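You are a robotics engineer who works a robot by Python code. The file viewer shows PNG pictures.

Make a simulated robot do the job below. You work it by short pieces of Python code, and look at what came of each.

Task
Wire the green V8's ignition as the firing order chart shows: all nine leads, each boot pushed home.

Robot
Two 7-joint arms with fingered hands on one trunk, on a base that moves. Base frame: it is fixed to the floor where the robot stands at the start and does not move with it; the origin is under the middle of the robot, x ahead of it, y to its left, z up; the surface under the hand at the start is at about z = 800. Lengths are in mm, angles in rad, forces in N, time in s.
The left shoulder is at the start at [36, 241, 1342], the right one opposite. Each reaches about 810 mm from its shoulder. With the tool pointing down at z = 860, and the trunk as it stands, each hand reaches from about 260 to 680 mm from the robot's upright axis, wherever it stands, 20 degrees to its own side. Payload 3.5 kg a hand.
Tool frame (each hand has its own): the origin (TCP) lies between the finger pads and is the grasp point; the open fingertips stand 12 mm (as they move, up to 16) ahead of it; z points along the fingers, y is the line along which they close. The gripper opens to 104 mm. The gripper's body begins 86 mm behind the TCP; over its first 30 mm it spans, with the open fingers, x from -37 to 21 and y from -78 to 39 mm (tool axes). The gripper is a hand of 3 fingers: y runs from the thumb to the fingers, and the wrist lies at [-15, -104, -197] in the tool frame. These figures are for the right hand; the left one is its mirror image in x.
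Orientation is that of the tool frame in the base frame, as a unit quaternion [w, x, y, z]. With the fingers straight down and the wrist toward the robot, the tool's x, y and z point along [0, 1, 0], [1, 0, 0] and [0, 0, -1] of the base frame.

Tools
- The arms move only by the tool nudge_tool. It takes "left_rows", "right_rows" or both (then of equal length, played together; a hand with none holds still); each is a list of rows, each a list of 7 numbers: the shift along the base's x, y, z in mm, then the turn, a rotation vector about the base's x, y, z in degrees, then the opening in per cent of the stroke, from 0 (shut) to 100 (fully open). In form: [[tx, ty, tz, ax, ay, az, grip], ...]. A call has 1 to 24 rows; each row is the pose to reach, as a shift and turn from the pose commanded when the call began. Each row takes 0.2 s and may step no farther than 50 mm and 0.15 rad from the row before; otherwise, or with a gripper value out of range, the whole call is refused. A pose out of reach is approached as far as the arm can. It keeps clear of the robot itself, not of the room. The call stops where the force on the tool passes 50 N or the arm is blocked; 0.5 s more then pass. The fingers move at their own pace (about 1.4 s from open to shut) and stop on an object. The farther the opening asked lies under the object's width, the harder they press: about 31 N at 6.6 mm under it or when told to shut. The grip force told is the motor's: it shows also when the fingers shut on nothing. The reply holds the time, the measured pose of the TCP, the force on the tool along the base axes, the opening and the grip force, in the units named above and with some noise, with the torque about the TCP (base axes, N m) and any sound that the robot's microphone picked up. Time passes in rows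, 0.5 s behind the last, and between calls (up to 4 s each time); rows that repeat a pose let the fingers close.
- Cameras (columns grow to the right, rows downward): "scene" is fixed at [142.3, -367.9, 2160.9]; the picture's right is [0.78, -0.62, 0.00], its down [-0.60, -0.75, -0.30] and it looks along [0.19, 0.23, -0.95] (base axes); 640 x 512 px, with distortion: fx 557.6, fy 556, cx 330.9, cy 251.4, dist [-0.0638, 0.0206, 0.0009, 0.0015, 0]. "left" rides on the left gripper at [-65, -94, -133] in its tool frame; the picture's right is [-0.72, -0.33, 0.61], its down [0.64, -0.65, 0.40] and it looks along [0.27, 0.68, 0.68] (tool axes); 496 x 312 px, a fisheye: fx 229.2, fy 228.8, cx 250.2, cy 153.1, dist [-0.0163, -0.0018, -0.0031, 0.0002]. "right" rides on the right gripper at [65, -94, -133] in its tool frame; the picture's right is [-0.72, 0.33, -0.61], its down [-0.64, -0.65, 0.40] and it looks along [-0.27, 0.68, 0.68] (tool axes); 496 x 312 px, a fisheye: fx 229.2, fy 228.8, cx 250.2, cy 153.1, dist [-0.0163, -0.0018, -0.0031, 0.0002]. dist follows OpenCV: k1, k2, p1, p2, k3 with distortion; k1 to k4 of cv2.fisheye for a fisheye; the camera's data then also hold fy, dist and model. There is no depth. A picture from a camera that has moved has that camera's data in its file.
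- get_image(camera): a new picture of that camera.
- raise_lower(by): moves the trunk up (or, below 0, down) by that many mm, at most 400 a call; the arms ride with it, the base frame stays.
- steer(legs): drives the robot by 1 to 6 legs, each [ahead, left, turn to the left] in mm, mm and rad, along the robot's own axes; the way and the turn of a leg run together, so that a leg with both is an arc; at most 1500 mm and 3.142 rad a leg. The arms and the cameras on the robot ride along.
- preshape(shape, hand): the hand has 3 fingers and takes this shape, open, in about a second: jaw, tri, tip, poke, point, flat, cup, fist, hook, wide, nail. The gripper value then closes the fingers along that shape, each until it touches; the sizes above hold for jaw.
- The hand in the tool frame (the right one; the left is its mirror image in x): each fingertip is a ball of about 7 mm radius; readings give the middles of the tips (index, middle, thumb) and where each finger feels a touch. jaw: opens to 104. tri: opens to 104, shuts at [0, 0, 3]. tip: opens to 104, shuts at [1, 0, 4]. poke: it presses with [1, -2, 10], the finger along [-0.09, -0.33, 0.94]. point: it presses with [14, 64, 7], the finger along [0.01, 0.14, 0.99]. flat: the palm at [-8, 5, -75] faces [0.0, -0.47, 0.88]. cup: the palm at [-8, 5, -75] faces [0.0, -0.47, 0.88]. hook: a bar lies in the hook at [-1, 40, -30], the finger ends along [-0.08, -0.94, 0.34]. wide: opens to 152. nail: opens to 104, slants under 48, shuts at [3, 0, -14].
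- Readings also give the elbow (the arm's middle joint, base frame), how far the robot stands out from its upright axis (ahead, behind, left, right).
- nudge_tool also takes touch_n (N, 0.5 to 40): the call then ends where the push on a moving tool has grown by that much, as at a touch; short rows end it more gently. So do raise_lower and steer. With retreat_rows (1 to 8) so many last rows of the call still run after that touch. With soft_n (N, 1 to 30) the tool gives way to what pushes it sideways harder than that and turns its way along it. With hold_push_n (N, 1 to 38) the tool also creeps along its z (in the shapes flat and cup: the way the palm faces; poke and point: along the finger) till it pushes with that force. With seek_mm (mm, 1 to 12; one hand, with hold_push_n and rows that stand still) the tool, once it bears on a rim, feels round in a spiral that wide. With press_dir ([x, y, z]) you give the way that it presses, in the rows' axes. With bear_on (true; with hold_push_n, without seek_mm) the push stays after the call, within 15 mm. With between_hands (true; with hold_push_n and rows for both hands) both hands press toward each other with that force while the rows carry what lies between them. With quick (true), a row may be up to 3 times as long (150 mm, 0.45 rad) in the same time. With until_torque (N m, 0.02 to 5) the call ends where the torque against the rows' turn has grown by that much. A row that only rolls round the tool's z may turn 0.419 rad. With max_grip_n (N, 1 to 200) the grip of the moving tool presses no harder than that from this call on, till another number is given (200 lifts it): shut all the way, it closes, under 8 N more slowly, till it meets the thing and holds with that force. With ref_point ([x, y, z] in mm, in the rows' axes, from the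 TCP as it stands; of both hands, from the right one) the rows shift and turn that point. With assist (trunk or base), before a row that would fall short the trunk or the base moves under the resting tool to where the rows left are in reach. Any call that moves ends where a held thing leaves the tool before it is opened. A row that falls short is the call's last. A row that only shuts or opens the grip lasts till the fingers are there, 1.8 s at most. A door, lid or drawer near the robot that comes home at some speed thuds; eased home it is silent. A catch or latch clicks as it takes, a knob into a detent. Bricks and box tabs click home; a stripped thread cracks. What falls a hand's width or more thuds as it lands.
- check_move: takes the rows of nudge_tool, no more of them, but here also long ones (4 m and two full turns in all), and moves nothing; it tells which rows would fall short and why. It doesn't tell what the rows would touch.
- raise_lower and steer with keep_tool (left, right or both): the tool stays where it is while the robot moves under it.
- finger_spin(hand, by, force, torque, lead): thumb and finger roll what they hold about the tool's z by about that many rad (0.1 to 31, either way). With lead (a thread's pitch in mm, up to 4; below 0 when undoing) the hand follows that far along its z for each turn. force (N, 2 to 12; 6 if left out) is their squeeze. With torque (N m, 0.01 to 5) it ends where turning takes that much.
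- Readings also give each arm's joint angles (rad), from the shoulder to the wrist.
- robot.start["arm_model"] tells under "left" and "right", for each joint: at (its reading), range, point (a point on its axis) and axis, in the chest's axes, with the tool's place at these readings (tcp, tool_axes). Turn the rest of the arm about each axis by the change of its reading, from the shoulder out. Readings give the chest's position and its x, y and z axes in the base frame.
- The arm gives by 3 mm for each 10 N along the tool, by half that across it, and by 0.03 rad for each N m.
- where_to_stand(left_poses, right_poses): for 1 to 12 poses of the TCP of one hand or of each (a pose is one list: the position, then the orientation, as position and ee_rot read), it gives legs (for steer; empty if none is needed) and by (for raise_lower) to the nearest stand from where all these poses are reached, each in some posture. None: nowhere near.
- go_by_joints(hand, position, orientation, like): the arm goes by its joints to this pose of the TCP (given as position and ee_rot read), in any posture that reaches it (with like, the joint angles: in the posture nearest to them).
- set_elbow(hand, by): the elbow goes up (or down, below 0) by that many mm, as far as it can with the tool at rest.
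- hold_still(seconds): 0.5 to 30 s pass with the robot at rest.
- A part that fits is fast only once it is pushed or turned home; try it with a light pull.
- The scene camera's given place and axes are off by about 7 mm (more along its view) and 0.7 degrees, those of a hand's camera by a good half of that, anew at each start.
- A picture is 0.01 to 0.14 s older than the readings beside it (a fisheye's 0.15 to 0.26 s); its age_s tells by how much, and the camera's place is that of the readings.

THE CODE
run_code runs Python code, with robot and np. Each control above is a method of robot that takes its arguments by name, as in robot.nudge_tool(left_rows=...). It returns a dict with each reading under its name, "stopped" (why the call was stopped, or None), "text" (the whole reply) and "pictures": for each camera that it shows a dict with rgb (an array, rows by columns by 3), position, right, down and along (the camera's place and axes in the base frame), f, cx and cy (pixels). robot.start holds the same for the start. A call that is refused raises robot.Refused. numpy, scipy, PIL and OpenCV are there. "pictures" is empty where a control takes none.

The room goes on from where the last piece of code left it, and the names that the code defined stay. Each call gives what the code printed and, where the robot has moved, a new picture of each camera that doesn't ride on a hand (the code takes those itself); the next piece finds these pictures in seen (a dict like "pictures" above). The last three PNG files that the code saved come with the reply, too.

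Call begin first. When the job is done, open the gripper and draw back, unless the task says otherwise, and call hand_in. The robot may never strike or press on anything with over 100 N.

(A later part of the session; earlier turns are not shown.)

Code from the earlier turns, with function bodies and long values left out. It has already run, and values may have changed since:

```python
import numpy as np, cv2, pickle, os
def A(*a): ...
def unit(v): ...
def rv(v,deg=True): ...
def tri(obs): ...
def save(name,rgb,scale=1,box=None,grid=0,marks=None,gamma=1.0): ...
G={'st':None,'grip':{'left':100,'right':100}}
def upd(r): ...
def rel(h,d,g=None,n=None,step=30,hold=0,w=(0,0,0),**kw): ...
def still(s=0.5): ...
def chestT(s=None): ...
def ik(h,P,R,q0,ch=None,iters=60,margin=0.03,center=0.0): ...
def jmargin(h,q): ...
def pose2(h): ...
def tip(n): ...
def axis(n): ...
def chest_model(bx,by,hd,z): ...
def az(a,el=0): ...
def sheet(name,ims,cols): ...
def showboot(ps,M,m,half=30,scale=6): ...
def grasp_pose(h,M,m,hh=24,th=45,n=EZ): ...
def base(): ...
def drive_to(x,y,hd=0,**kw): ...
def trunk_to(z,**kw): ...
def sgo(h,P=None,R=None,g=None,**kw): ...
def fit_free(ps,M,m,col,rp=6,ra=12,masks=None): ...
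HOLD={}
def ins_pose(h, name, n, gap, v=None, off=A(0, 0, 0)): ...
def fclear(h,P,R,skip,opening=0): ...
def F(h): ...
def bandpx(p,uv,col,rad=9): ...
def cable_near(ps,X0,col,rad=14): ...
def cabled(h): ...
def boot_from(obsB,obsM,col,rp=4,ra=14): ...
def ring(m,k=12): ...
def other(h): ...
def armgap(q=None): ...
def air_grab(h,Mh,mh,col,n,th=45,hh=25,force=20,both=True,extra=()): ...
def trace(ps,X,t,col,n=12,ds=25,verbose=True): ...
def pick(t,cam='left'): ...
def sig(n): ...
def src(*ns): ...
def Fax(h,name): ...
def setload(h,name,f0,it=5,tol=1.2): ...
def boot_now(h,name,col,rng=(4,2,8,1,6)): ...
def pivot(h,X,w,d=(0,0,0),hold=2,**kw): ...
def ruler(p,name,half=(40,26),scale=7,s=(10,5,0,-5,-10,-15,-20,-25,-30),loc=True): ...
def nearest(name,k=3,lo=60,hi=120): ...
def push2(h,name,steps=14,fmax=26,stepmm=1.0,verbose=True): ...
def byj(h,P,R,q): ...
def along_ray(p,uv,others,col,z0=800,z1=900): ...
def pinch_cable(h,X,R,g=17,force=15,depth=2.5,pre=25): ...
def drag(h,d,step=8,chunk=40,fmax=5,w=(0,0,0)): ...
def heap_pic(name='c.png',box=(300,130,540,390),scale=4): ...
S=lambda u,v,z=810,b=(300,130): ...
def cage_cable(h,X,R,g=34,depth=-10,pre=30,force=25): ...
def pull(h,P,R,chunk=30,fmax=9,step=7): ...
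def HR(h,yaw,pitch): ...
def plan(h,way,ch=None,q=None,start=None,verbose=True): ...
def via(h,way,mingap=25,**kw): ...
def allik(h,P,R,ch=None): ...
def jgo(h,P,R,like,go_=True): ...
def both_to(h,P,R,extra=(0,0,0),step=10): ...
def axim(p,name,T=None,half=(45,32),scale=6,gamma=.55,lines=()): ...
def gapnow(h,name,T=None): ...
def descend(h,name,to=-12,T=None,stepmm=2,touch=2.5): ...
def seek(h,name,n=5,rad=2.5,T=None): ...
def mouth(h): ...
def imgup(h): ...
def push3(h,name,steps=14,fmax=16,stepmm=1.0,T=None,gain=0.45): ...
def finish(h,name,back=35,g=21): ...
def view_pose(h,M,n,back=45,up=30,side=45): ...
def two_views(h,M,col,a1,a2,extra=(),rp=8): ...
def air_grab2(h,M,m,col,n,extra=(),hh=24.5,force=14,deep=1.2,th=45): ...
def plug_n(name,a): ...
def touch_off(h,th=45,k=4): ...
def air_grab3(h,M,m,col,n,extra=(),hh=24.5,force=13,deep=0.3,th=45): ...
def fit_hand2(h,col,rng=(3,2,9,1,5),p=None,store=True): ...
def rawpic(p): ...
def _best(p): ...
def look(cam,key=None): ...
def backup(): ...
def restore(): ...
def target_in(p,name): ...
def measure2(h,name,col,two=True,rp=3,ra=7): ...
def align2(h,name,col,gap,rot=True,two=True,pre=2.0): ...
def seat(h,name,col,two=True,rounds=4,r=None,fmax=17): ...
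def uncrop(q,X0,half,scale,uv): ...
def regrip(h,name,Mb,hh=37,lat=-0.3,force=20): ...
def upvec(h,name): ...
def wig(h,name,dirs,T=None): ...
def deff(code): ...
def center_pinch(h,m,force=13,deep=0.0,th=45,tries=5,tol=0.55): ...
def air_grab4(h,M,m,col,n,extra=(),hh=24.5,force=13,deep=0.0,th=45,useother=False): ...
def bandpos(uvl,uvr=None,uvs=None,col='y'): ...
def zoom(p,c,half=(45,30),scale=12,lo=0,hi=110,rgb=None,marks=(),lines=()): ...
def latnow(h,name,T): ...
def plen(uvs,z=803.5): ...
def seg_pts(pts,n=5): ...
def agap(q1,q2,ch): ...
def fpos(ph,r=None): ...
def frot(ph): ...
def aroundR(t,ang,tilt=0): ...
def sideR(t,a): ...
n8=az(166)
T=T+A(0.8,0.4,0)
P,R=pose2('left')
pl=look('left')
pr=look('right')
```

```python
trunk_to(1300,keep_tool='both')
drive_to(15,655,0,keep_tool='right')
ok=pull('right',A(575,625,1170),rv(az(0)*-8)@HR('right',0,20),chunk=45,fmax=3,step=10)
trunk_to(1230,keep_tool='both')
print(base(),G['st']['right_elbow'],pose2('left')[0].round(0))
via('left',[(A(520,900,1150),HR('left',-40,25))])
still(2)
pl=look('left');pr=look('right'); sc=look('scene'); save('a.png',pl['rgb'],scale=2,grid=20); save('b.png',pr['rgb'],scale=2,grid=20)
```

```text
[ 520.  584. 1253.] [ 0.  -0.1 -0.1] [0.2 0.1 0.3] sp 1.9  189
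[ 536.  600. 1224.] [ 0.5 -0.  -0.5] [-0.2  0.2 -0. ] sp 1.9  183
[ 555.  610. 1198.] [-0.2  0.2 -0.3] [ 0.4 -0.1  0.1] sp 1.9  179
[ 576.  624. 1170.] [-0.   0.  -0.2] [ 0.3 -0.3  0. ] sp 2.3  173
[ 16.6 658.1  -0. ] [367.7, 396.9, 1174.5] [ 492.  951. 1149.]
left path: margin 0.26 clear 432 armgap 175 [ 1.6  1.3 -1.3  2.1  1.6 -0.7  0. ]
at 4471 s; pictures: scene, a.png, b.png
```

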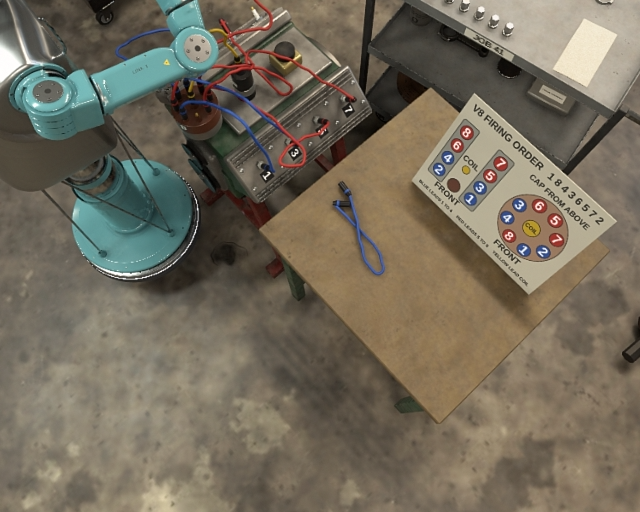

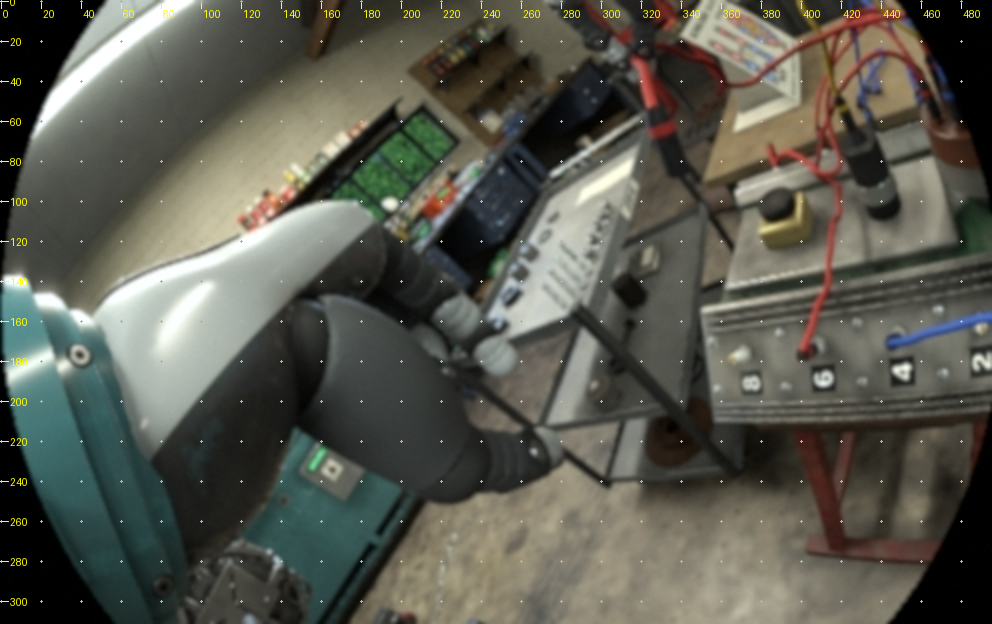

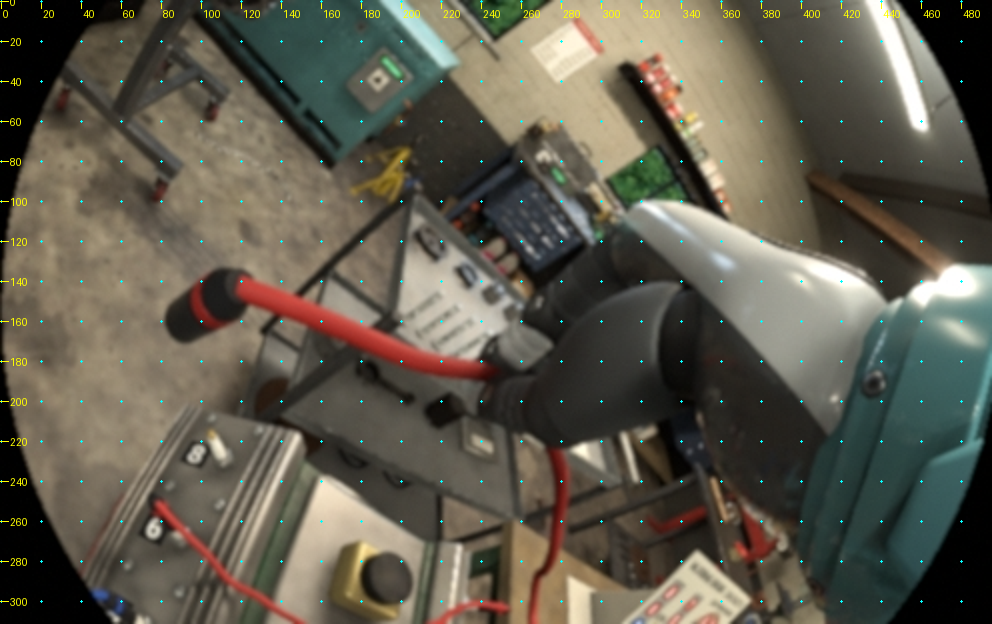

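```python
r=upd(robot.set_elbow(hand='right',by=110)); print(G['st']['right_elbow'],np.round(G['st']['right_joint angles'],2))
still(3); pl=look('left');pr=look('right')
Xb,res=tri([(pl,bandpx(pl,(331,64),'r',rad=5)),(pr,(101,153))]); print(Xb,res)
Xm,res2=tri([(pl,(338,84)),(pr,(90,163))]); print(Xm,res2)
m0=unit(Xm-Xb)
M,m,s_=fit_free([pl,pr],Xb+m0*26,m0,'r',rp=8,ra=15); print(M,m,s_,M-44*m-pose2('right')[0]); ps=[pl,pr]
sheet('a.png',showboot(ps,M,m,35,6),2)
```

```text
[368.1, 356.8, 1278.2] [ 1.83  0.3  -1.45  1.78  0.74 -1.66  1.32]
[ 528.24  717.16 1144.97] [[ 2.74  0.16]
 [ 0.74 -1.13]]
[ 535.55  720.96 1119.79] [[ 2.61  0.08]
 [ 0.79 -1.21]]
[ 538.25  721.87 1118.54] [ 0.19  0.22 -0.96] 35.8437577143518 [-45.97  89.34  -8.52]
at 4476 s; pictures: scene, a.png
```

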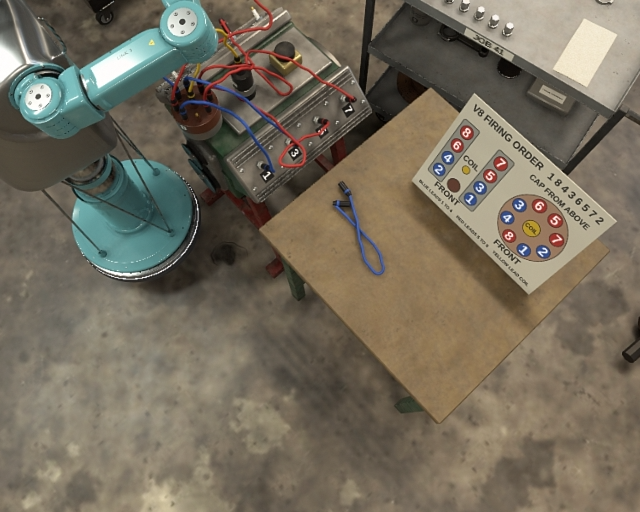

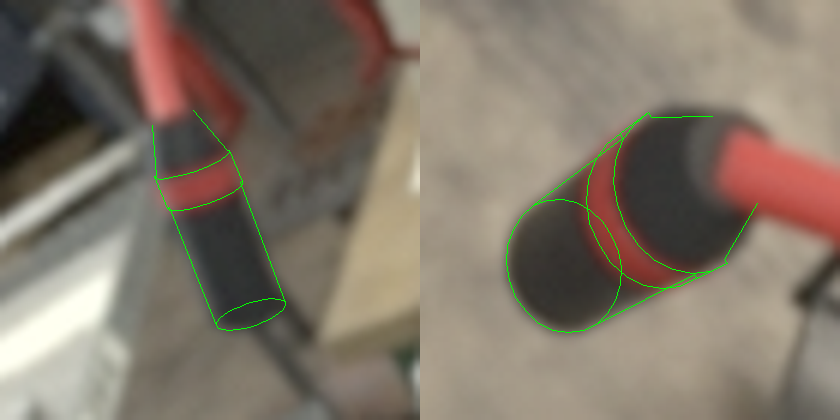

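```python
Pg,Rg=grasp_pose('left',M,m,27,44,az(130)); plan('left',[(Pg-Rg[:,2]*45,Rg),(Pg,Rg)])
r=air_grab4('left',M,m,'r',az(130),extra=ps,hh=27,force=11,th=44,top=0)
print(HOLD['left'],F('left'),F('right'))
```

```text
left path: margin 0.49 clear 328 armgap -6 [ 1.6  0.6 -1.1  1.6  1.8 -1.4 -1.7]
left path: margin 0.49 clear 346 armgap 15 [ 1.6  0.7 -1.   1.8  1.9 -1.4 -1.7]
Traceback (most recent call last):
  File "code618", line 2, in <module>
    r=air_grab4('left',M,m,'r',az(130),extra=ps,hh=27,force=11,th=44,top=0)
Halt: no path
at 4476 s; pictures: none, as the robot has not moved
```

```python
Pr,Rr=pose2('right'); loc=Rr.T@(M-44*m-Pr); ch=chestT(); qr0=A(G['st']['right_joint angles']); ql0=A(G['st']['left_joint angles'])
for yaw,pitch,roll in ((0,20,-8),(-10,8,-8),(-10,8,-25),(-20,5,-20)):
    Rh=rv(az(yaw)*roll)@HR('right',yaw,pitch); Ph=A(590,625,1130); q2,e2,_=ik('right',Ph,Rh,qr0,ch,iters=60,center=0.1); Mq=Ph+Rh@loc+A(0,0,-44); out=[]
    for a_ in (95,110,130):
        Pg,Rg=grasp_pose('left',Mq,A(0,0,-1.),27,44,az(a_)); q,e,_=ik('left',Pg-Rg[:,2]*20,Rg,ql0,ch,iters=80,center=0.1); out.append((a_,round(e),round(float(jmargin('left',q).min()),2),agap(q,q2,ch)[0]))
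    print(yaw,pitch,roll,round(e2),round(float(jmargin('right',q2).min()),2),Mq.round(0),out)
```

```text
0 20 -8 0 0.47 [ 544.  714. 1077.] [(95, 0, 0.03, 49), (110, 0, 0.28, 33), (130, 0, 0.62, 10)]
-10 8 -8 0 0.42 [ 562.  722. 1086.] [(95, 1, 0.03, 34), (110, 0, 0.22, 22), (130, 0, 0.57, 6)]
-10 8 -25 0 0.32 [ 561.  718. 1060.] [(95, 0, 0.03, 11), (110, 0, 0.25, 0), (130, 0, 0.6, -9)]
-20 5 -20 0 0.28 [ 579.  724. 1070.] [(95, 8, 0.03, 8), (110, 0, 0.19, 2), (130, 0, 0.55, -6)]
at 4476 s; pictures: none, as the robot has not moved
```

```python
for yaw,pitch,roll in ((0,35,-8),(0,45,-8),(0,35,10),(0,20,15),(10,35,5),(-10,40,5)):
    Rh=rv(az(yaw)*roll)@HR('right',yaw,pitch); Ph=A(600,625,1150); q2,e2,_=ik('right',Ph,Rh,qr0,ch,iters=60,center=0.1); Mq=Ph+Rh@loc+A(0,0,-44); out=[]
    for a_ in (105,118,130):
        Pg,Rg=grasp_pose('left',Mq,A(0,0,-1.),27,44,az(a_)); q,e,_=ik('left',Pg-Rg[:,2]*20,Rg,ql0,ch,iters=80,center=0.1); out.append((a_,round(e),round(float(jmargin('left',q).min()),2),agap(q,q2,ch)))
    print(yaw,pitch,roll,round(e2),round(float(jmargin('right',q2).min()),2),Mq.round(0),out)
```

```text
0 35 -8 0 0.42 [ 554.  712. 1085.] [(105, 0, 0.17, (49, 'palm', 'cam')), (118, 0, 0.39, (33, 'palm', 'cam')), (130, 0, 0.59, (18, 'palm', 'cam'))]
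0 45 -8 0 0.39 [ 557.  711. 1077.] [(105, 0, 0.17, (58, 'palm', 'cam')), (118, 0, 0.39, (42, 'palm', 'cam')), (130, 0, 0.6, (28, 'palm', 'cam'))]
0 35 10 0 0.5 [ 554.  715. 1113.] [(105, 0, 0.13, (64, 'palm', 'cam')), (118, 0, 0.36, (48, 'palm', 'cam')), (130, 0, 0.56, (34, 'palm', 'cam'))]
0 20 15 0 0.63 [ 554.  711. 1132.] [(105, 0, 0.12, (65, 'palm', 'cam')), (118, 0, 0.35, (51, 'palm', 'cam')), (130, 0, 0.54, (37, 'palm', 'cam'))]
10 35 5 0 0.54 [ 539.  706. 1105.] [(105, 0, 0.19, (71, 'palm', 'cam')), (118, 0, 0.41, (56, 'palm', 'cam')), (130, 0, 0.61, (42, 'palm', 'cam'))]
-10 40 5 0 0.26 [ 572.  722. 1101.] [(105, 0, 0.08, (51, 'palm', 'cam')), (118, 0, 0.33, (35, 'palm', 'cam')), (130, 0, 0.53, (21, 'palm', 'cam'))]
at 4476 s; pictures: none, as the robot has not moved
```

```python
Rh=rv(az(10)*8)@HR('right',10,30)
sgo('right',A(610,635,1130),Rh,step=8)
still(6); Pr,Rr=pose2('right'); tq=Pr+Rr@loc
pl=look('left');pr=look('right'); ps=[pl,pr]
M,m,s_=fit_free(ps,tq+unit(A(0.1,0.1,-1))*44,unit(A(0.1,0.1,-1)),'r',rp=14,ra=25); print(M,m,s_,M-44*m-Pr)
sheet('a.png',showboot(ps,M,m,35,6),2)
Pg,Rg=grasp_pose('left',M,m,27,44,az(118)); plan('left',[(Pg-Rg[:,2]*45,Rg),(Pg,Rg)])
```

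```text
[ 555.66  727.05 1098.9 ] [ 0.21  0.34 -0.92] 34.84788164268826 [-65.12  78.18  10.17]
left path: margin 0.43 clear 315 armgap 26 [ 1.7  0.5 -1.2  1.4  1.9 -1.5 -1.9]
at 4484 s; pictures: scene, a.png
```

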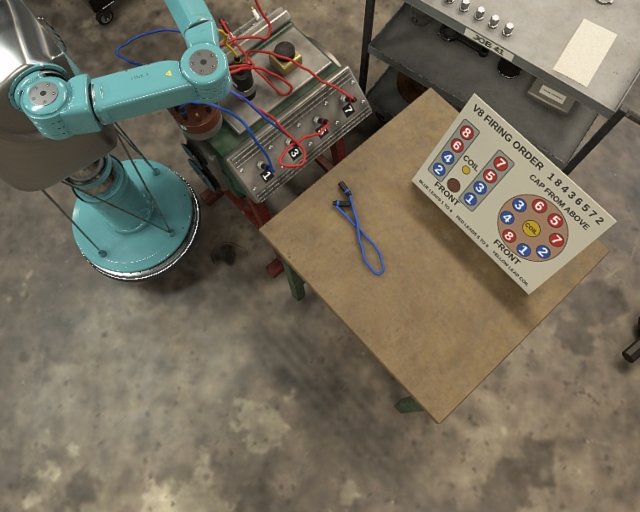

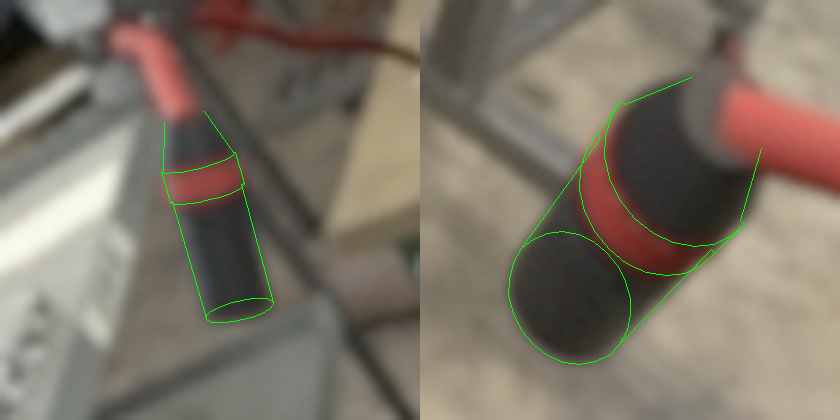

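```python
Pg,Rg=grasp_pose('left',M,m,27,50,az(112)); plan('left',[(Pg-Rg[:,2]*45,Rg),(Pg,Rg)])
r=air_grab4('left',M,m,'r',az(112),extra=ps,hh=27,force=11,th=50,top=0)
print(HOLD['left'],F('left'),F('right'))
```

```text
left path: margin 0.38 clear 316 armgap 37 [ 1.6  0.5 -1.1  1.4  1.9 -1.6 -2.1]
left path: margin 0.40 clear 338 armgap 57 [ 1.6  0.6 -1.1  1.5  1.9 -1.6 -2.1]
  off left 4.5 mm 0.4 deg
boot [ 556.8  727.5 1098.2] (58.5, -66.2) score 34.0 in tool [27.4 -2.  49.6 -2.  -0.3]
4 left w 10.3 gf 3.7 tips [[0.0, 12.7, 4.0], [8.0, -2.8, -52.9], [-0.3, -14.9, 2.7]] touch [[-0.1, 8.2, 4.4], None, [-0.3, -7.6, 3.8]]
  touch offset 0.13
8 left w 9.1 gf 8.4 tips [[-0.9, 11.9, 3.5], [7.7, -1.8, -57.9], [-1.1, -13.6, 3.6]] touch [[-1.5, 8.1, 3.4], None, [-1.5, -8.0, 2.8]]
11 left w 7.5 gf 11.5 tips [[-0.1, 12.8, 3.7], [7.6, -2.2, -57.2], [-1.5, -13.4, 3.4]] touch [[-0.2, 7.9, 4.2], None, [-1.1, -8.6, 4.4]]
  full: offset -0.03 gf 11.6
left hold [27.9 -0.1 50.5 -0.2 -0.1] gf 11.6
[27.9  -0.1  50.54 -0.16 -0.09] [0.27 0.43 0.31] [ 0.03  0.18 -0.26]
at 4502 s; pictures: scene, a.png
```

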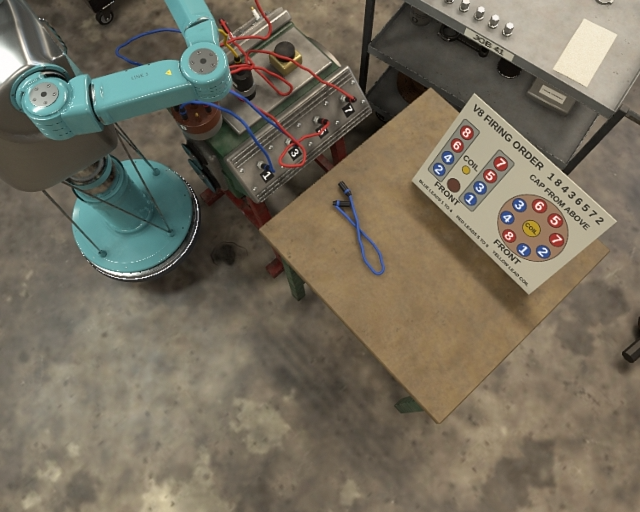

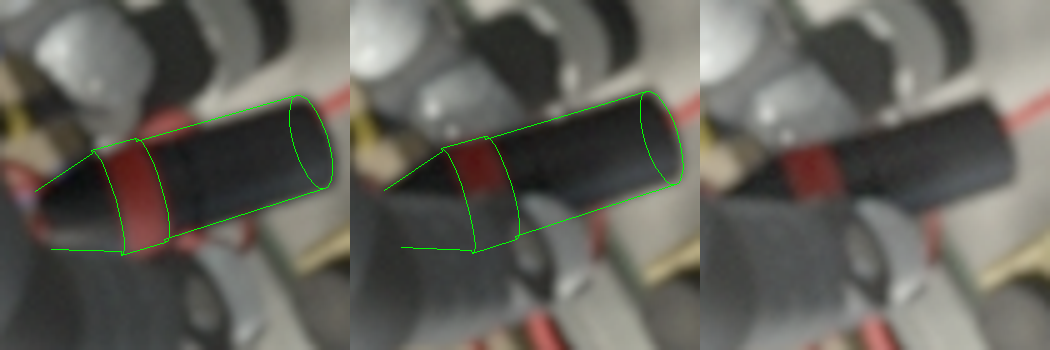

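```python
rel('left',(0,0,0),g=0,hold=1,max_grip_n=9)
Pr,Rr=pose2('right'); loc=Rr.T@(tailpos('left')-Pr); print(loc.round(0),np.linalg.norm(loc))
ql0=A(G['st']['left_joint angles']); qr0=A(G['st']['right_joint angles']); c8t=tip('c8')+A(0,0,45)
for z in (1190,):
  ch=chest_model(17,658,0,z)
  for a in (15,27):
    n=plug_n('p8',a); Pi,Ri=ins_pose('left','p8',n,26); Ph_,Rh_=ins_pose('left','p8',n,-21)
    q,e,_=ik('left',*pose2('left'),ql0,ch,iters=60,center=0.1); res=plan('left',[(A(630,740,1020),Ri),(Pi,Ri)],ch=ch,q=q,verbose=False); qi=res[0]
    res2=plan('left',[(Ph_,Rh_)],ch=ch,q=qi,start=(Pi,Ri)); print('a',a,qi.round(1),fclear('left',Ph_,Rh_,'p8'),(Ph_+Rh_@A(-65,-94,-133)).round(0))
    for yaw,pitch,roll in ((10,25,-15),(10,25,-30),(0,15,-25),(20,15,-25),(20,5,-15)):
        Rh=rv(az(yaw)*roll)@HR('right',yaw,pitch); d=-unit(Rh@loc); d2=unit(d+A(0,0,0.25)); Ph=tailpos('left',Pi,Ri)+d2*97
        q2,e2,_=ik('right',Ph,Rh,qr0,ch,iters=80,center=0.1)
        print('  ',yaw,pitch,roll,d2.round(2),(Ri.T@d2).round(2),Ph.round(0),'len %.0f'%np.linalg.norm(Ph-c8t),round(e2),round(float(jmargin('right',q2).min()),2),round(float(q2[3]),2),agap(qi,q2,ch))
```

```text
[ 89. -45. -22.] 101.60984215911371
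left path: margin 0.71 clear 49 armgap 187 [ 0.7  0.3 -0.9  1.3  0.6  0.1 -0.5]
a 15 [ 0.7  0.4 -0.9  1.4  0.7 -0.  -0.4] (22.7, 'p6') [498. 730. 834.]
   10 25 -15 [ 0.58 -0.69  0.43] [0.06 0.91 0.4 ] [719. 650. 938.] len 473 0 0.51 1.17 (15, 'palm', 'cam')
   10 25 -30 [ 0.54 -0.59  0.6 ] [0.18 0.95 0.25] [715. 660. 954.] len 472 0 0.39 1.09 (9, 'palm', 'cam')
   0 15 -25 [ 0.44 -0.76  0.48] [-0.05  0.96  0.28] [705. 644. 943.] len 457 0 0.28 0.87 (18, 'palm', 'cam')
   20 15 -25 [ 0.67 -0.56  0.48] [0.22 0.89 0.4 ] [727. 663. 943.] len 485 0 0.38 0.94 (17, 'palm', 'cam')
   20 5 -15 [ 0.7  -0.65  0.29] [0.09 0.82 0.56] [730. 654. 924.] len 488 0 0.29 0.64 (26, 'palm', 'cam')
left path: margin 0.60 clear 29 armgap 178 [ 0.6  0.2 -0.7  1.4  0.  -0.2  0.1]
a 27 [ 0.7  0.3 -0.7  1.5  0.1 -0.3  0.1] (17.3, 'p6') [490. 704. 859.]
   10 25 -15 [ 0.58 -0.69  0.43] [-0.07  0.97  0.25] [719. 650. 938.] len 473 0 0.51 1.17 (10, 'palm', 'cam')
   10 25 -30 [ 0.54 -0.59  0.6 ] [0.05 0.99 0.09] [715. 660. 954.] len 472 0 0.39 1.09 (-10, 'wrist', 'cam')
   0 15 -25 [ 0.44 -0.76  0.48] [-0.18  0.98  0.12] [705. 644. 943.] len 457 0 0.28 0.87 (5, 'wrist', 'cam')
   20 15 -25 [ 0.67 -0.56  0.48] [0.1  0.96 0.25] [727. 663. 943.] len 485 0 0.38 0.94 (13, 'palm', 'cam')
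   20 5 -15 [ 0.7  -0.65  0.29] [-0.02  0.91  0.42] [730. 654. 924.] len 488 0 0.29 0.64 (20, 'palm', 'cam')
at 4503 s; pictures: scene
```

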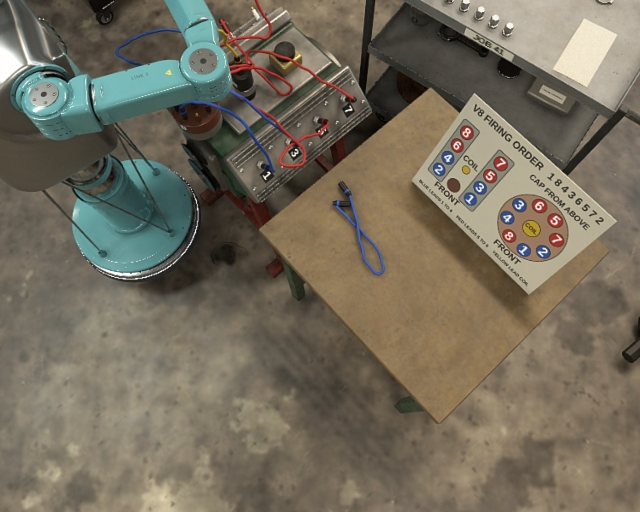

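```python
n=plug_n('p8',14); Pi,Ri=ins_pose('left','p8',n,26)
q,e,_=ik('left',*pose2('left'),ql0,ch,iters=60,center=0.1); qi=plan('left',[(A(630,740,1020),Ri),(Pi,Ri)],ch=ch,q=q)[0]
for yaw,pitch,roll in ((10,20,0),(10,20,-10),(0,20,-5),(20,20,-5),(10,10,-5)):
  for d2 in (unit(A(.5,-.6,.62)),unit(A(.55,-.65,.5))):
        Rh=rv(az(yaw)*roll)@HR('right',yaw,pitch); d=-unit(Rh@loc); Ph=tailpos('left',Pi,Ri)+d2*96
        q2,e2,_=ik('right',Ph,Rh,qr0,ch,iters=80,center=0.1)
        print('  ',yaw,pitch,roll,'bend %.0f'%np.degrees(np.arccos(d@d2)),(Ri.T@d2).round(2),Ph.round(0),'len %.0f'%np.linalg.norm(Ph-c8t),round(e2),round(float(jmargin('right',q2).min()),2),round(float(q2[3]),2),agap(qi,q2,ch))
```

```text
left path: margin 0.56 clear 91 armgap 34 [ 0.7  0.4 -0.9  1.4  0.7  0.  -0.5]
   10 20 0 bend 41 [0.17 0.96 0.22] [710. 659. 955.] len 467 0 0.58 1.22 (56, 'palm', 'cam')
   10 20 0 bend 33 [0.11 0.93 0.34] [716. 654. 944.] len 471 0 0.58 1.19 (46, 'palm', 'cam')
   10 20 -10 bend 33 [0.17 0.96 0.22] [710. 659. 955.] len 467 0 0.51 1.18 (45, 'palm', 'cam')
   10 20 -10 bend 25 [0.11 0.93 0.34] [716. 654. 944.] len 471 0 0.51 1.14 (33, 'palm', 'cam')
   0 20 -5 bend 38 [0.17 0.96 0.22] [710. 659. 955.] len 467 0 0.46 1.13 (47, 'palm', 'cam')
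   0 20 -5 bend 31 [0.11 0.93 0.34] [716. 654. 944.] len 471 0 0.46 1.1 (34, 'palm', 'cam')
   20 20 -5 bend 38 [0.17 0.96 0.22] [710. 659. 955.] len 467 0 0.61 1.23 (59, 'palm', 'cam')
   20 20 -5 bend 30 [0.11 0.93 0.34] [716. 654. 944.] len 471 0 0.61 1.19 (50, 'palm', 'cam')
   10 10 -5 bend 42 [0.17 0.96 0.22] [710. 659. 955.] len 467 0 0.46 1.01 (65, 'palm', 'cam')
   10 10 -5 bend 34 [0.11 0.93 0.34] [716. 654. 944.] len 471 0 0.46 0.97 (54, 'palm', 'cam')
at 4503 s; pictures: none, as the robot has not moved
```

```python
still(0.5)
ps=[look('left'),look('right'),look('scene')]
save('a.png',ps[2]['rgb'],2,gamma=0.8)
sheet('b.png',[save(None,ps[0]['rgb'],2,gamma=0.7),save(None,ps[1]['rgb'],2,gamma=0.7)],1)
print(pose2('left'),pose2('right'),base(),G['st']['chest position'],F('left'),F('right'))
print(G['st']['left_joint angles'],G['st']['right_joint angles'],HOLD)
print(tip('p8'),axis('p8'))
```

```text
Traceback (most recent call last):
  File "code627", line 4, in <module>
    sheet('b.png',[save(None,ps[0]['rgb'],2,gamma=0.7),save(None,ps[1]['rgb'],2,gamma=0.7)],1)
    ~~~~~^^^^^^^^^^^^^^^^^^^^^^^^^^^^^^^^^^^^^^^^^^^^^^^^^^^^^^^^^^^^^^^^^^^^^^^^^^^^^^^^^^^^^
  File "code26", line 29, in sheet
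    h=max(i.shape[0] for i in ims); w=max(i.shape[1] for i in ims); rows=-(-len(ims)//cols)
  File "code26", line 29, in <genexpr>
    h=max(i.shape[0] for i in ims); w=max(i.shape[1] for i in ims); rows=-(-len(ims)//cols)
          ^^^^^^^
AttributeError: 'Image' object has no attribute 'shape'. Did you mean: 'save'?
at 4503 s; pictures: scene, a.png
```

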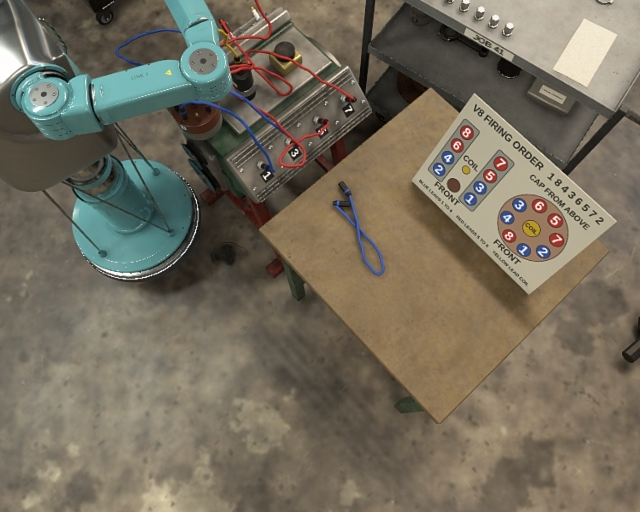

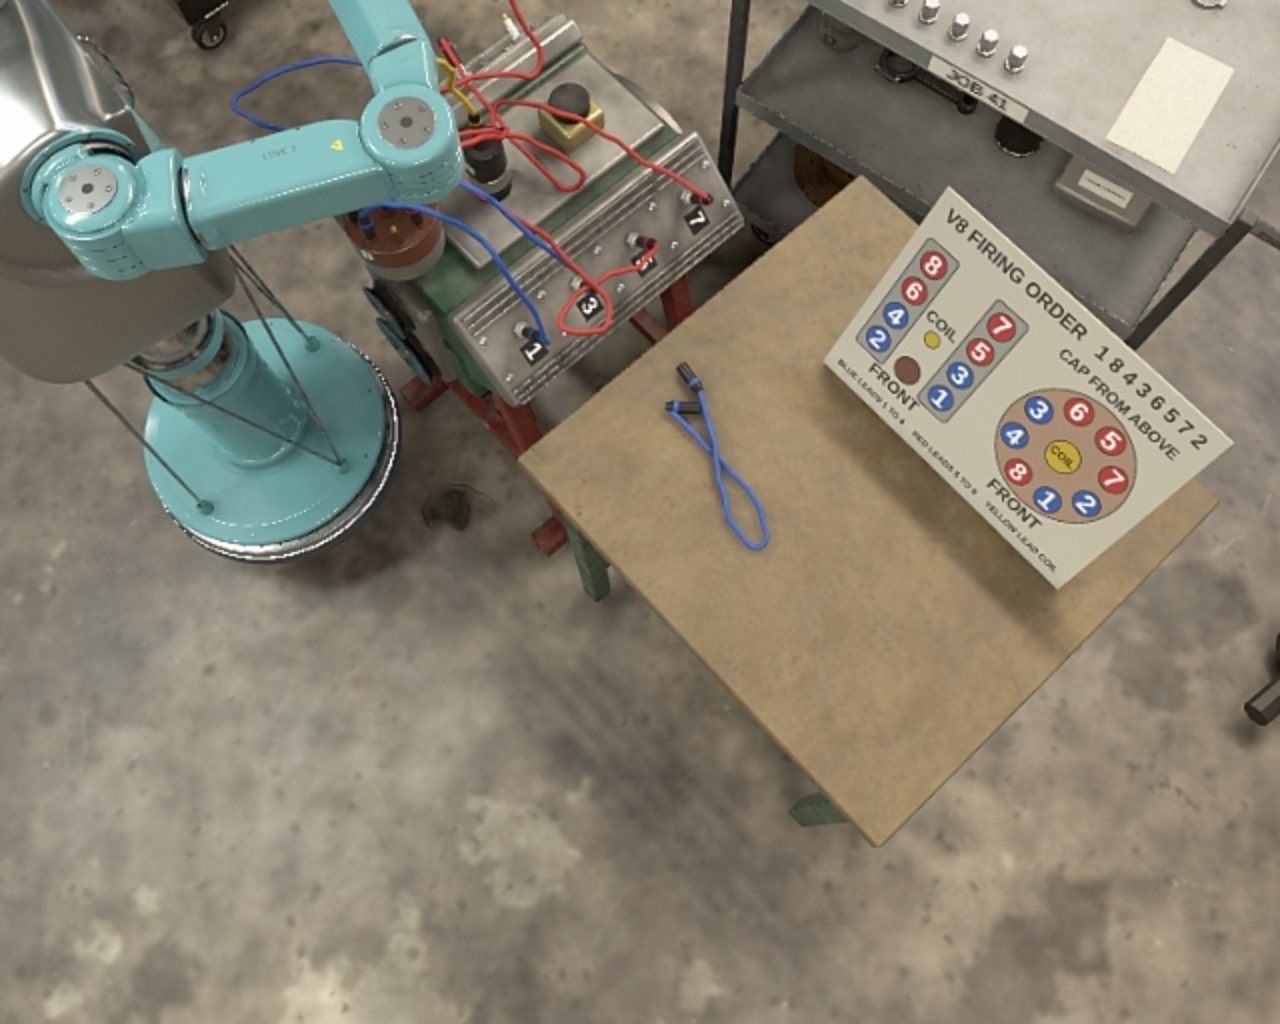

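```python
def hv(name='b.png',sc=2,gamma=0.7):
    ps=[look('left'),look('right')]
    sheet(name,[np.array(save(None,p['rgb'],sc,gamma=gamma,grid=50)) for p in ps],1)
    return ps
ps=hv()
print(pose2('left'),pose2('right'),base(),G['st']['chest position'],F('left'),F('right'))
print(G['st']['left_joint angles'],G['st']['right_joint angles'],HOLD)
print(tip('p8'),axis('p8'))
```

```text
(array([ 548.96,  719.55, 1125.77]), array([[ 0.13, -0.87,  0.47],
       [-0.82, -0.36, -0.44],
       [ 0.55, -0.33, -0.77]])) (array([ 611.92,  634.08, 1129.22]), array([[-0.17,  0.87,  0.47],
       [ 0.98,  0.09,  0.2 ],
       [ 0.13,  0.49, -0.86]])) [ 16.7 658.1  -0. ] [54.2, 657.8, 1229.3] [ 0.11 -0.44  0.12] [-0.18 -0.19 -0.76]
[1.672, 0.48, -1.237, 1.349, 1.997, -1.515, -2.135] [1.635, 0.48, -1.457, 1.876, 0.456, -1.237, 1.45] {'left': array([27.9 , -0.1 , 50.54, -0.16, -0.09]), 'right': array([36.5, -0.4, 50. , -0.8,  0. ])}
[665.71 667.78 846.3 ] [-0.05  0.71  0.71]
at 4503 s; pictures: b.png
```

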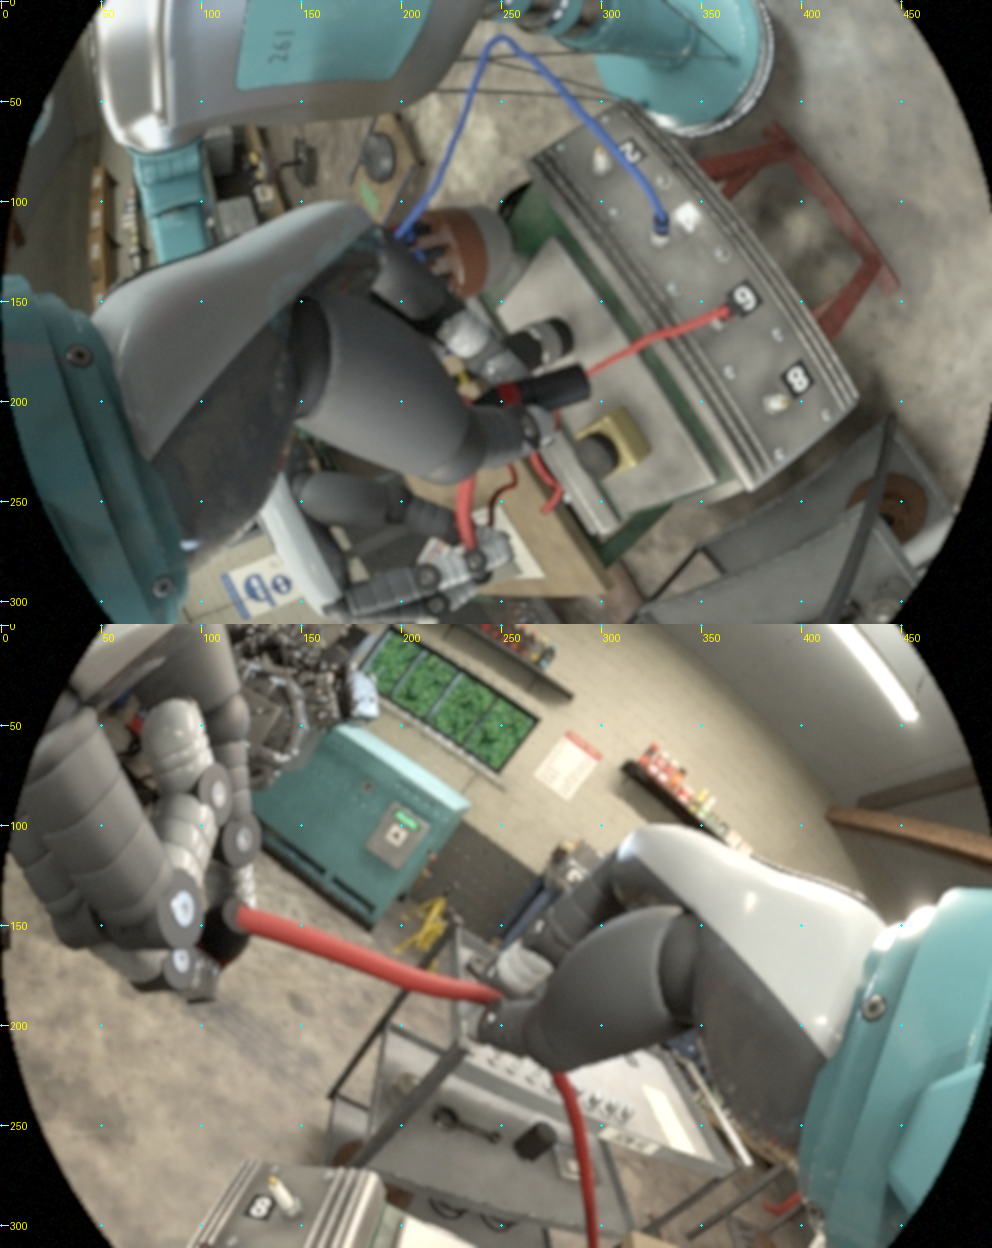

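```python
trunk_to(1190,keep_tool='both')
n=plug_n('p8',14)
Pi,Ri=ins_pose('left','p8',n,26)
d=unit(A(.52,-.62,.58)); Rh=rv(az(15)*-5)@HR('right',15,18)
print(Pi,Ri,tailpos('left',Pi,Ri), tailpos('left',Pi,Ri)+d*94)
print(G['st']['left_joint angles'],G['st']['right_joint angles'])
ok=carry2('left',A(630,740,1020),Ri,d,Rh,L=95)
print(ok,G['st']['left_joint angles'],G['st']['right_joint angles'])
ps=hv()
```

```text
[660.29 706.69 886.49] [[ 0.58  0.24  0.78]
 [ 0.68 -0.68 -0.29]
 [ 0.46  0.69 -0.56]] [662.3  717.16 895.8 ] [711.39 658.62 950.56]
[1.765, 0.476, -1.206, 1.358, 2.032, -1.564, -2.079] [1.723, 0.478, -1.4, 1.902, 0.543, -1.299, 1.408]
[ 558.  722. 1113.] [-0.3 -0.6  0. ] [ 621.  639. 1127.] [-0.6 -0.1 -0.5] w 8.5 d 100
[ 566.  725. 1104.] [-1.1  0.7 -0.5] [ 631.  646. 1120.] [ 0.  -2.  -0.1] w 8.5 d 98
[ 578.  727. 1091.] [-1.9  1.2  0.6] [ 638.  653. 1118.] [ 0.7 -2.1  0.9] w 8.6 d 93
[ 584.  729. 1079.] [-1.   0.1 -0.6] [ 646.  659. 1114.] [ 1.8 -0.9  0.3] w 8.6 d 95
[ 595.  731. 1068.] [-0.7  0.9  0.2] [ 656.  665. 1108.] [ 0.4 -1.1 -0.1] w 8.6 d 93
[ 602.  732. 1054.] [-0.1 -0.7  0.3] [ 665.  671. 1104.] [-1.1 -0.3 -0.3] w 8.6 d 96
[ 612.  736. 1045.] [-1.2 -0.3 -0.6] [ 671.  677. 1098.] [-0.6  0.  -0.9] w 7.7 d 95
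[ 620.  737. 1033.] [ 0.2 -1.6  0.8] [ 675.  684. 1094.] [ 0.6  0.8 -1.2] w 7.8 d 95
[ 629.  741. 1019.] [ 1.2 -0.5  1.6] [ 682.  692. 1084.] [-0.5  1.1 -2.1] w 7.8 d 96
True [0.74, 0.586, -0.679, 1.852, 0.628, -0.377, -0.269] [1.768, 0.117, -1.48, 1.257, 0.775, -1.143, 0.977]
at 4513 s; pictures: scene, b.png
```

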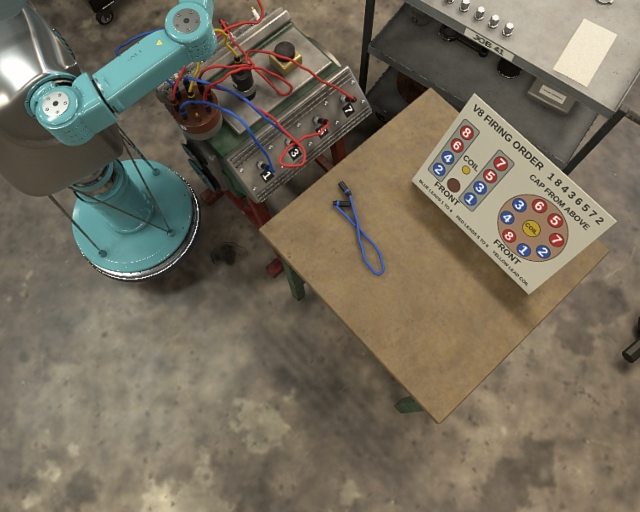

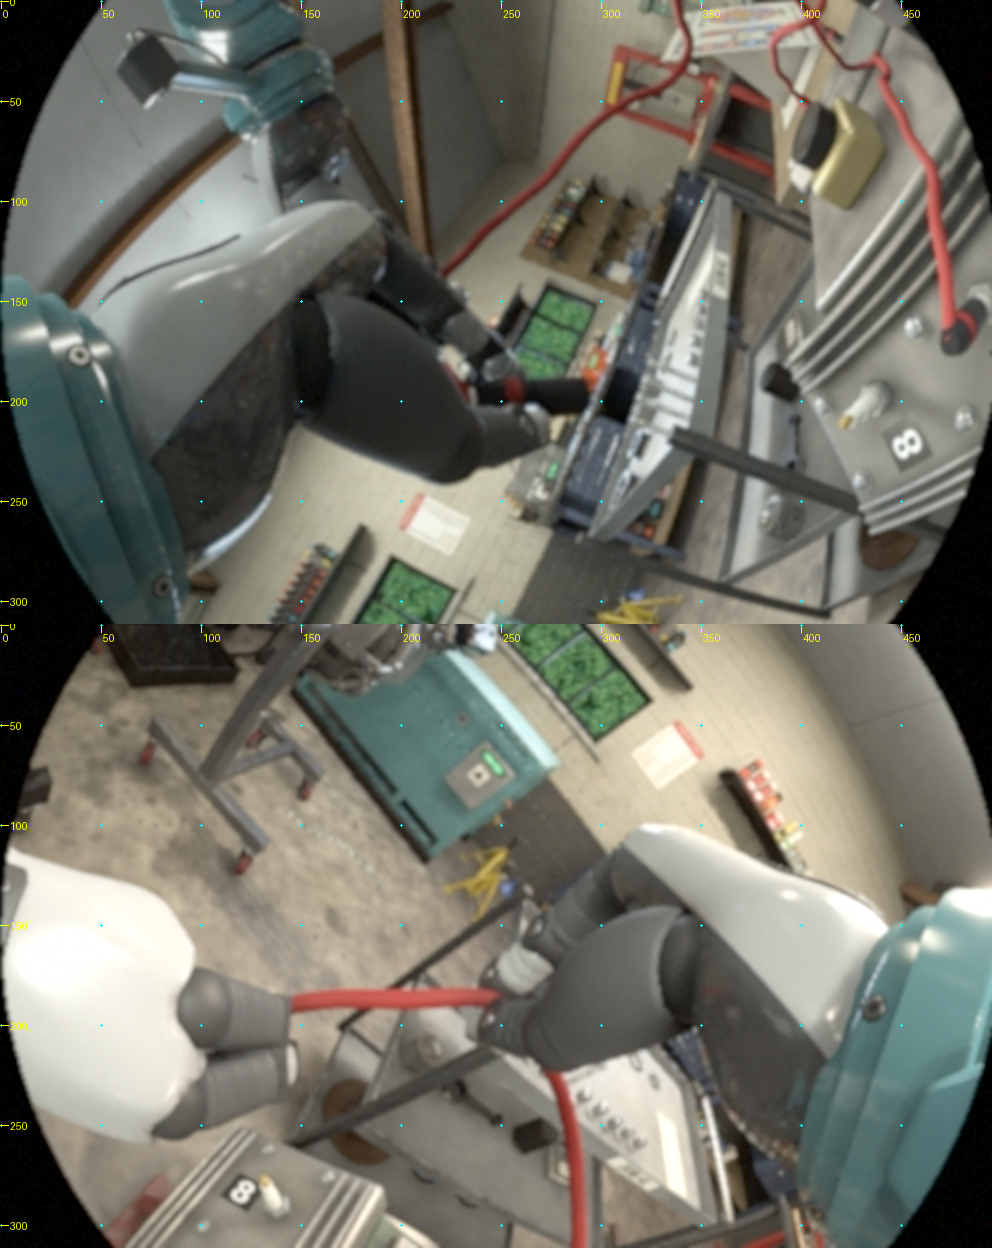

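```python
ok=carry2('left',Pi,Ri,d,Rh,L=94)
print(ok,G['st']['left_joint angles'],G['st']['right_joint angles'])
H0=HOLD['left'].copy()
ps=hv()
r=measure2('left','p8','r',two=False)
sheet('a.png',r['ims'],2)
```

```text
[637. 734. 992.] [-0.7 -1.   1.3] [ 687.  684. 1056.] [-0.6 -0.2 -1.9] w 7.8 d 95
[641. 726. 966.] [0.1 0.5 0.4] [ 693.  679. 1030.] [ 0.2  0.4 -1.3] w 7.8 d 94
[648. 721. 940.] [ 0.3 -0.7  1.2] [ 700.  673. 1004.] [-0.6  0.2 -2. ] w 8.3 d 94
[654. 714. 912.] [ 0.6 -1.1  1.3] [706. 665. 975.] [-0.9  1.3 -1.3] w 8.4 d 94
[659. 704. 886.] [ 1.4 -0.4  2.2] [710. 658. 950.] [-1.6 -0.2 -1.4] w 7.8 d 93
True [0.766, 0.438, -0.935, 1.384, 0.609, 0.035, -0.342] [1.541, 0.154, -1.581, 1.143, 0.579, -0.887, 1.047]
hold [28.7 -0.2 33.9  0.3 -3.9] score 28 | lat [ 6.3  0.6 -0.2] gap 25.1 tilt 16.7 [(1, True)]  [0. 0. 0.]
at 4519 s; pictures: scene, b.png, a.png
```

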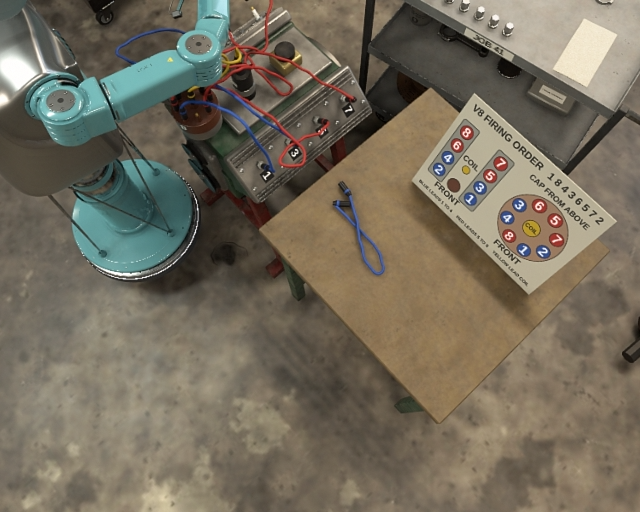

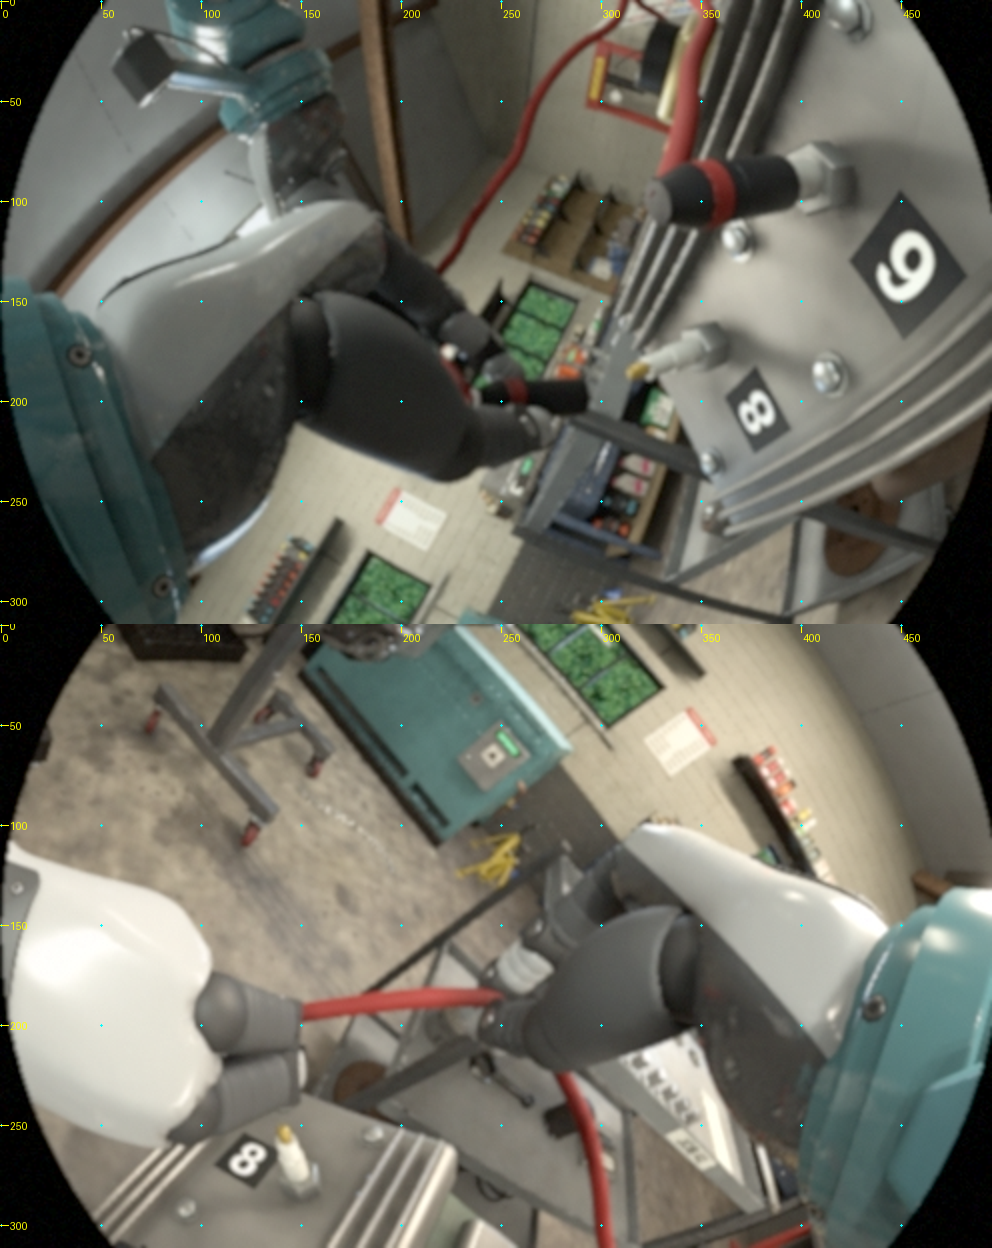

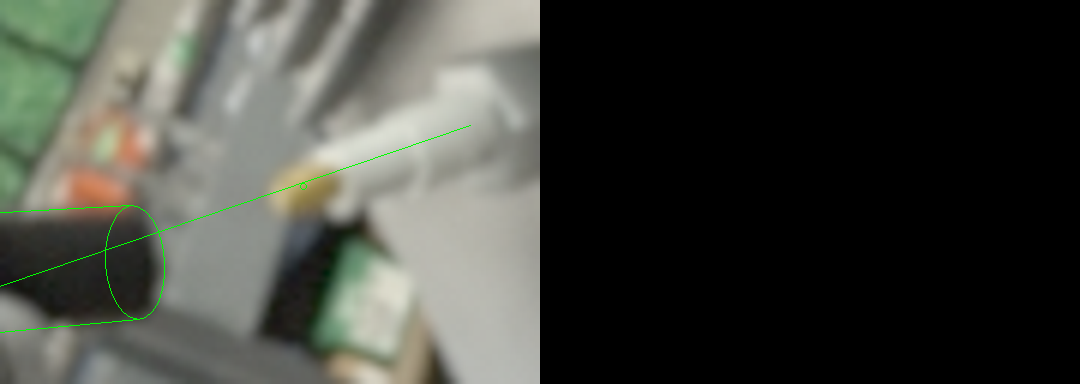

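```python
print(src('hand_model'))
print(tailpos('left'),pose2('right')[0],np.linalg.norm(tailpos('left')-pose2('right')[0]))
T=r['T']; print(T,tip('p8'))
P2,R2=ins_pose('left','p8',n,24)
q,e1,e2=ik('left',P2,R2,G['st']['left_joint angles']); print(P2,R2,q,e1,e2)
Pr=tailpos('left',P2,R2)+d*88
qr,e1,e2=ik('right',Pr,Rh,G['st']['right_joint angles']); print(Pr,qr,e1,e2,agap(q,qr,chestT()))
print(agap(A(G['st']['left_joint angles']),A(G['st']['right_joint angles']),chestT()))
follow('left',d,L=88)
still(0.6); print(F('left'),F('right'))
```

```text
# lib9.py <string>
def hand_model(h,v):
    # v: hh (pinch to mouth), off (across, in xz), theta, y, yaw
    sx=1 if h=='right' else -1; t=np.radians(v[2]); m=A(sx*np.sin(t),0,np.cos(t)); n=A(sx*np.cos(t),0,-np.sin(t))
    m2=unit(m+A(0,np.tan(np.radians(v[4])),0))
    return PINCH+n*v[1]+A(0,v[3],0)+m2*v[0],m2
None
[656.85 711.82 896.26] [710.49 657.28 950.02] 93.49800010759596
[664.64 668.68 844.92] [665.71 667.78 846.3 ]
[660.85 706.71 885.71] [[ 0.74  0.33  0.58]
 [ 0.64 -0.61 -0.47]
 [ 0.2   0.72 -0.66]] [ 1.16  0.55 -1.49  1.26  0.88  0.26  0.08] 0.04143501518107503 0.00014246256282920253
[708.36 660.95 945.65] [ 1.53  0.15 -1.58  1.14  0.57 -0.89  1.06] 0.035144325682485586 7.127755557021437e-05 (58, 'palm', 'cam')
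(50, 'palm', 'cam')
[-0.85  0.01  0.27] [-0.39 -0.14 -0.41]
at 4521 s; pictures: scene
```

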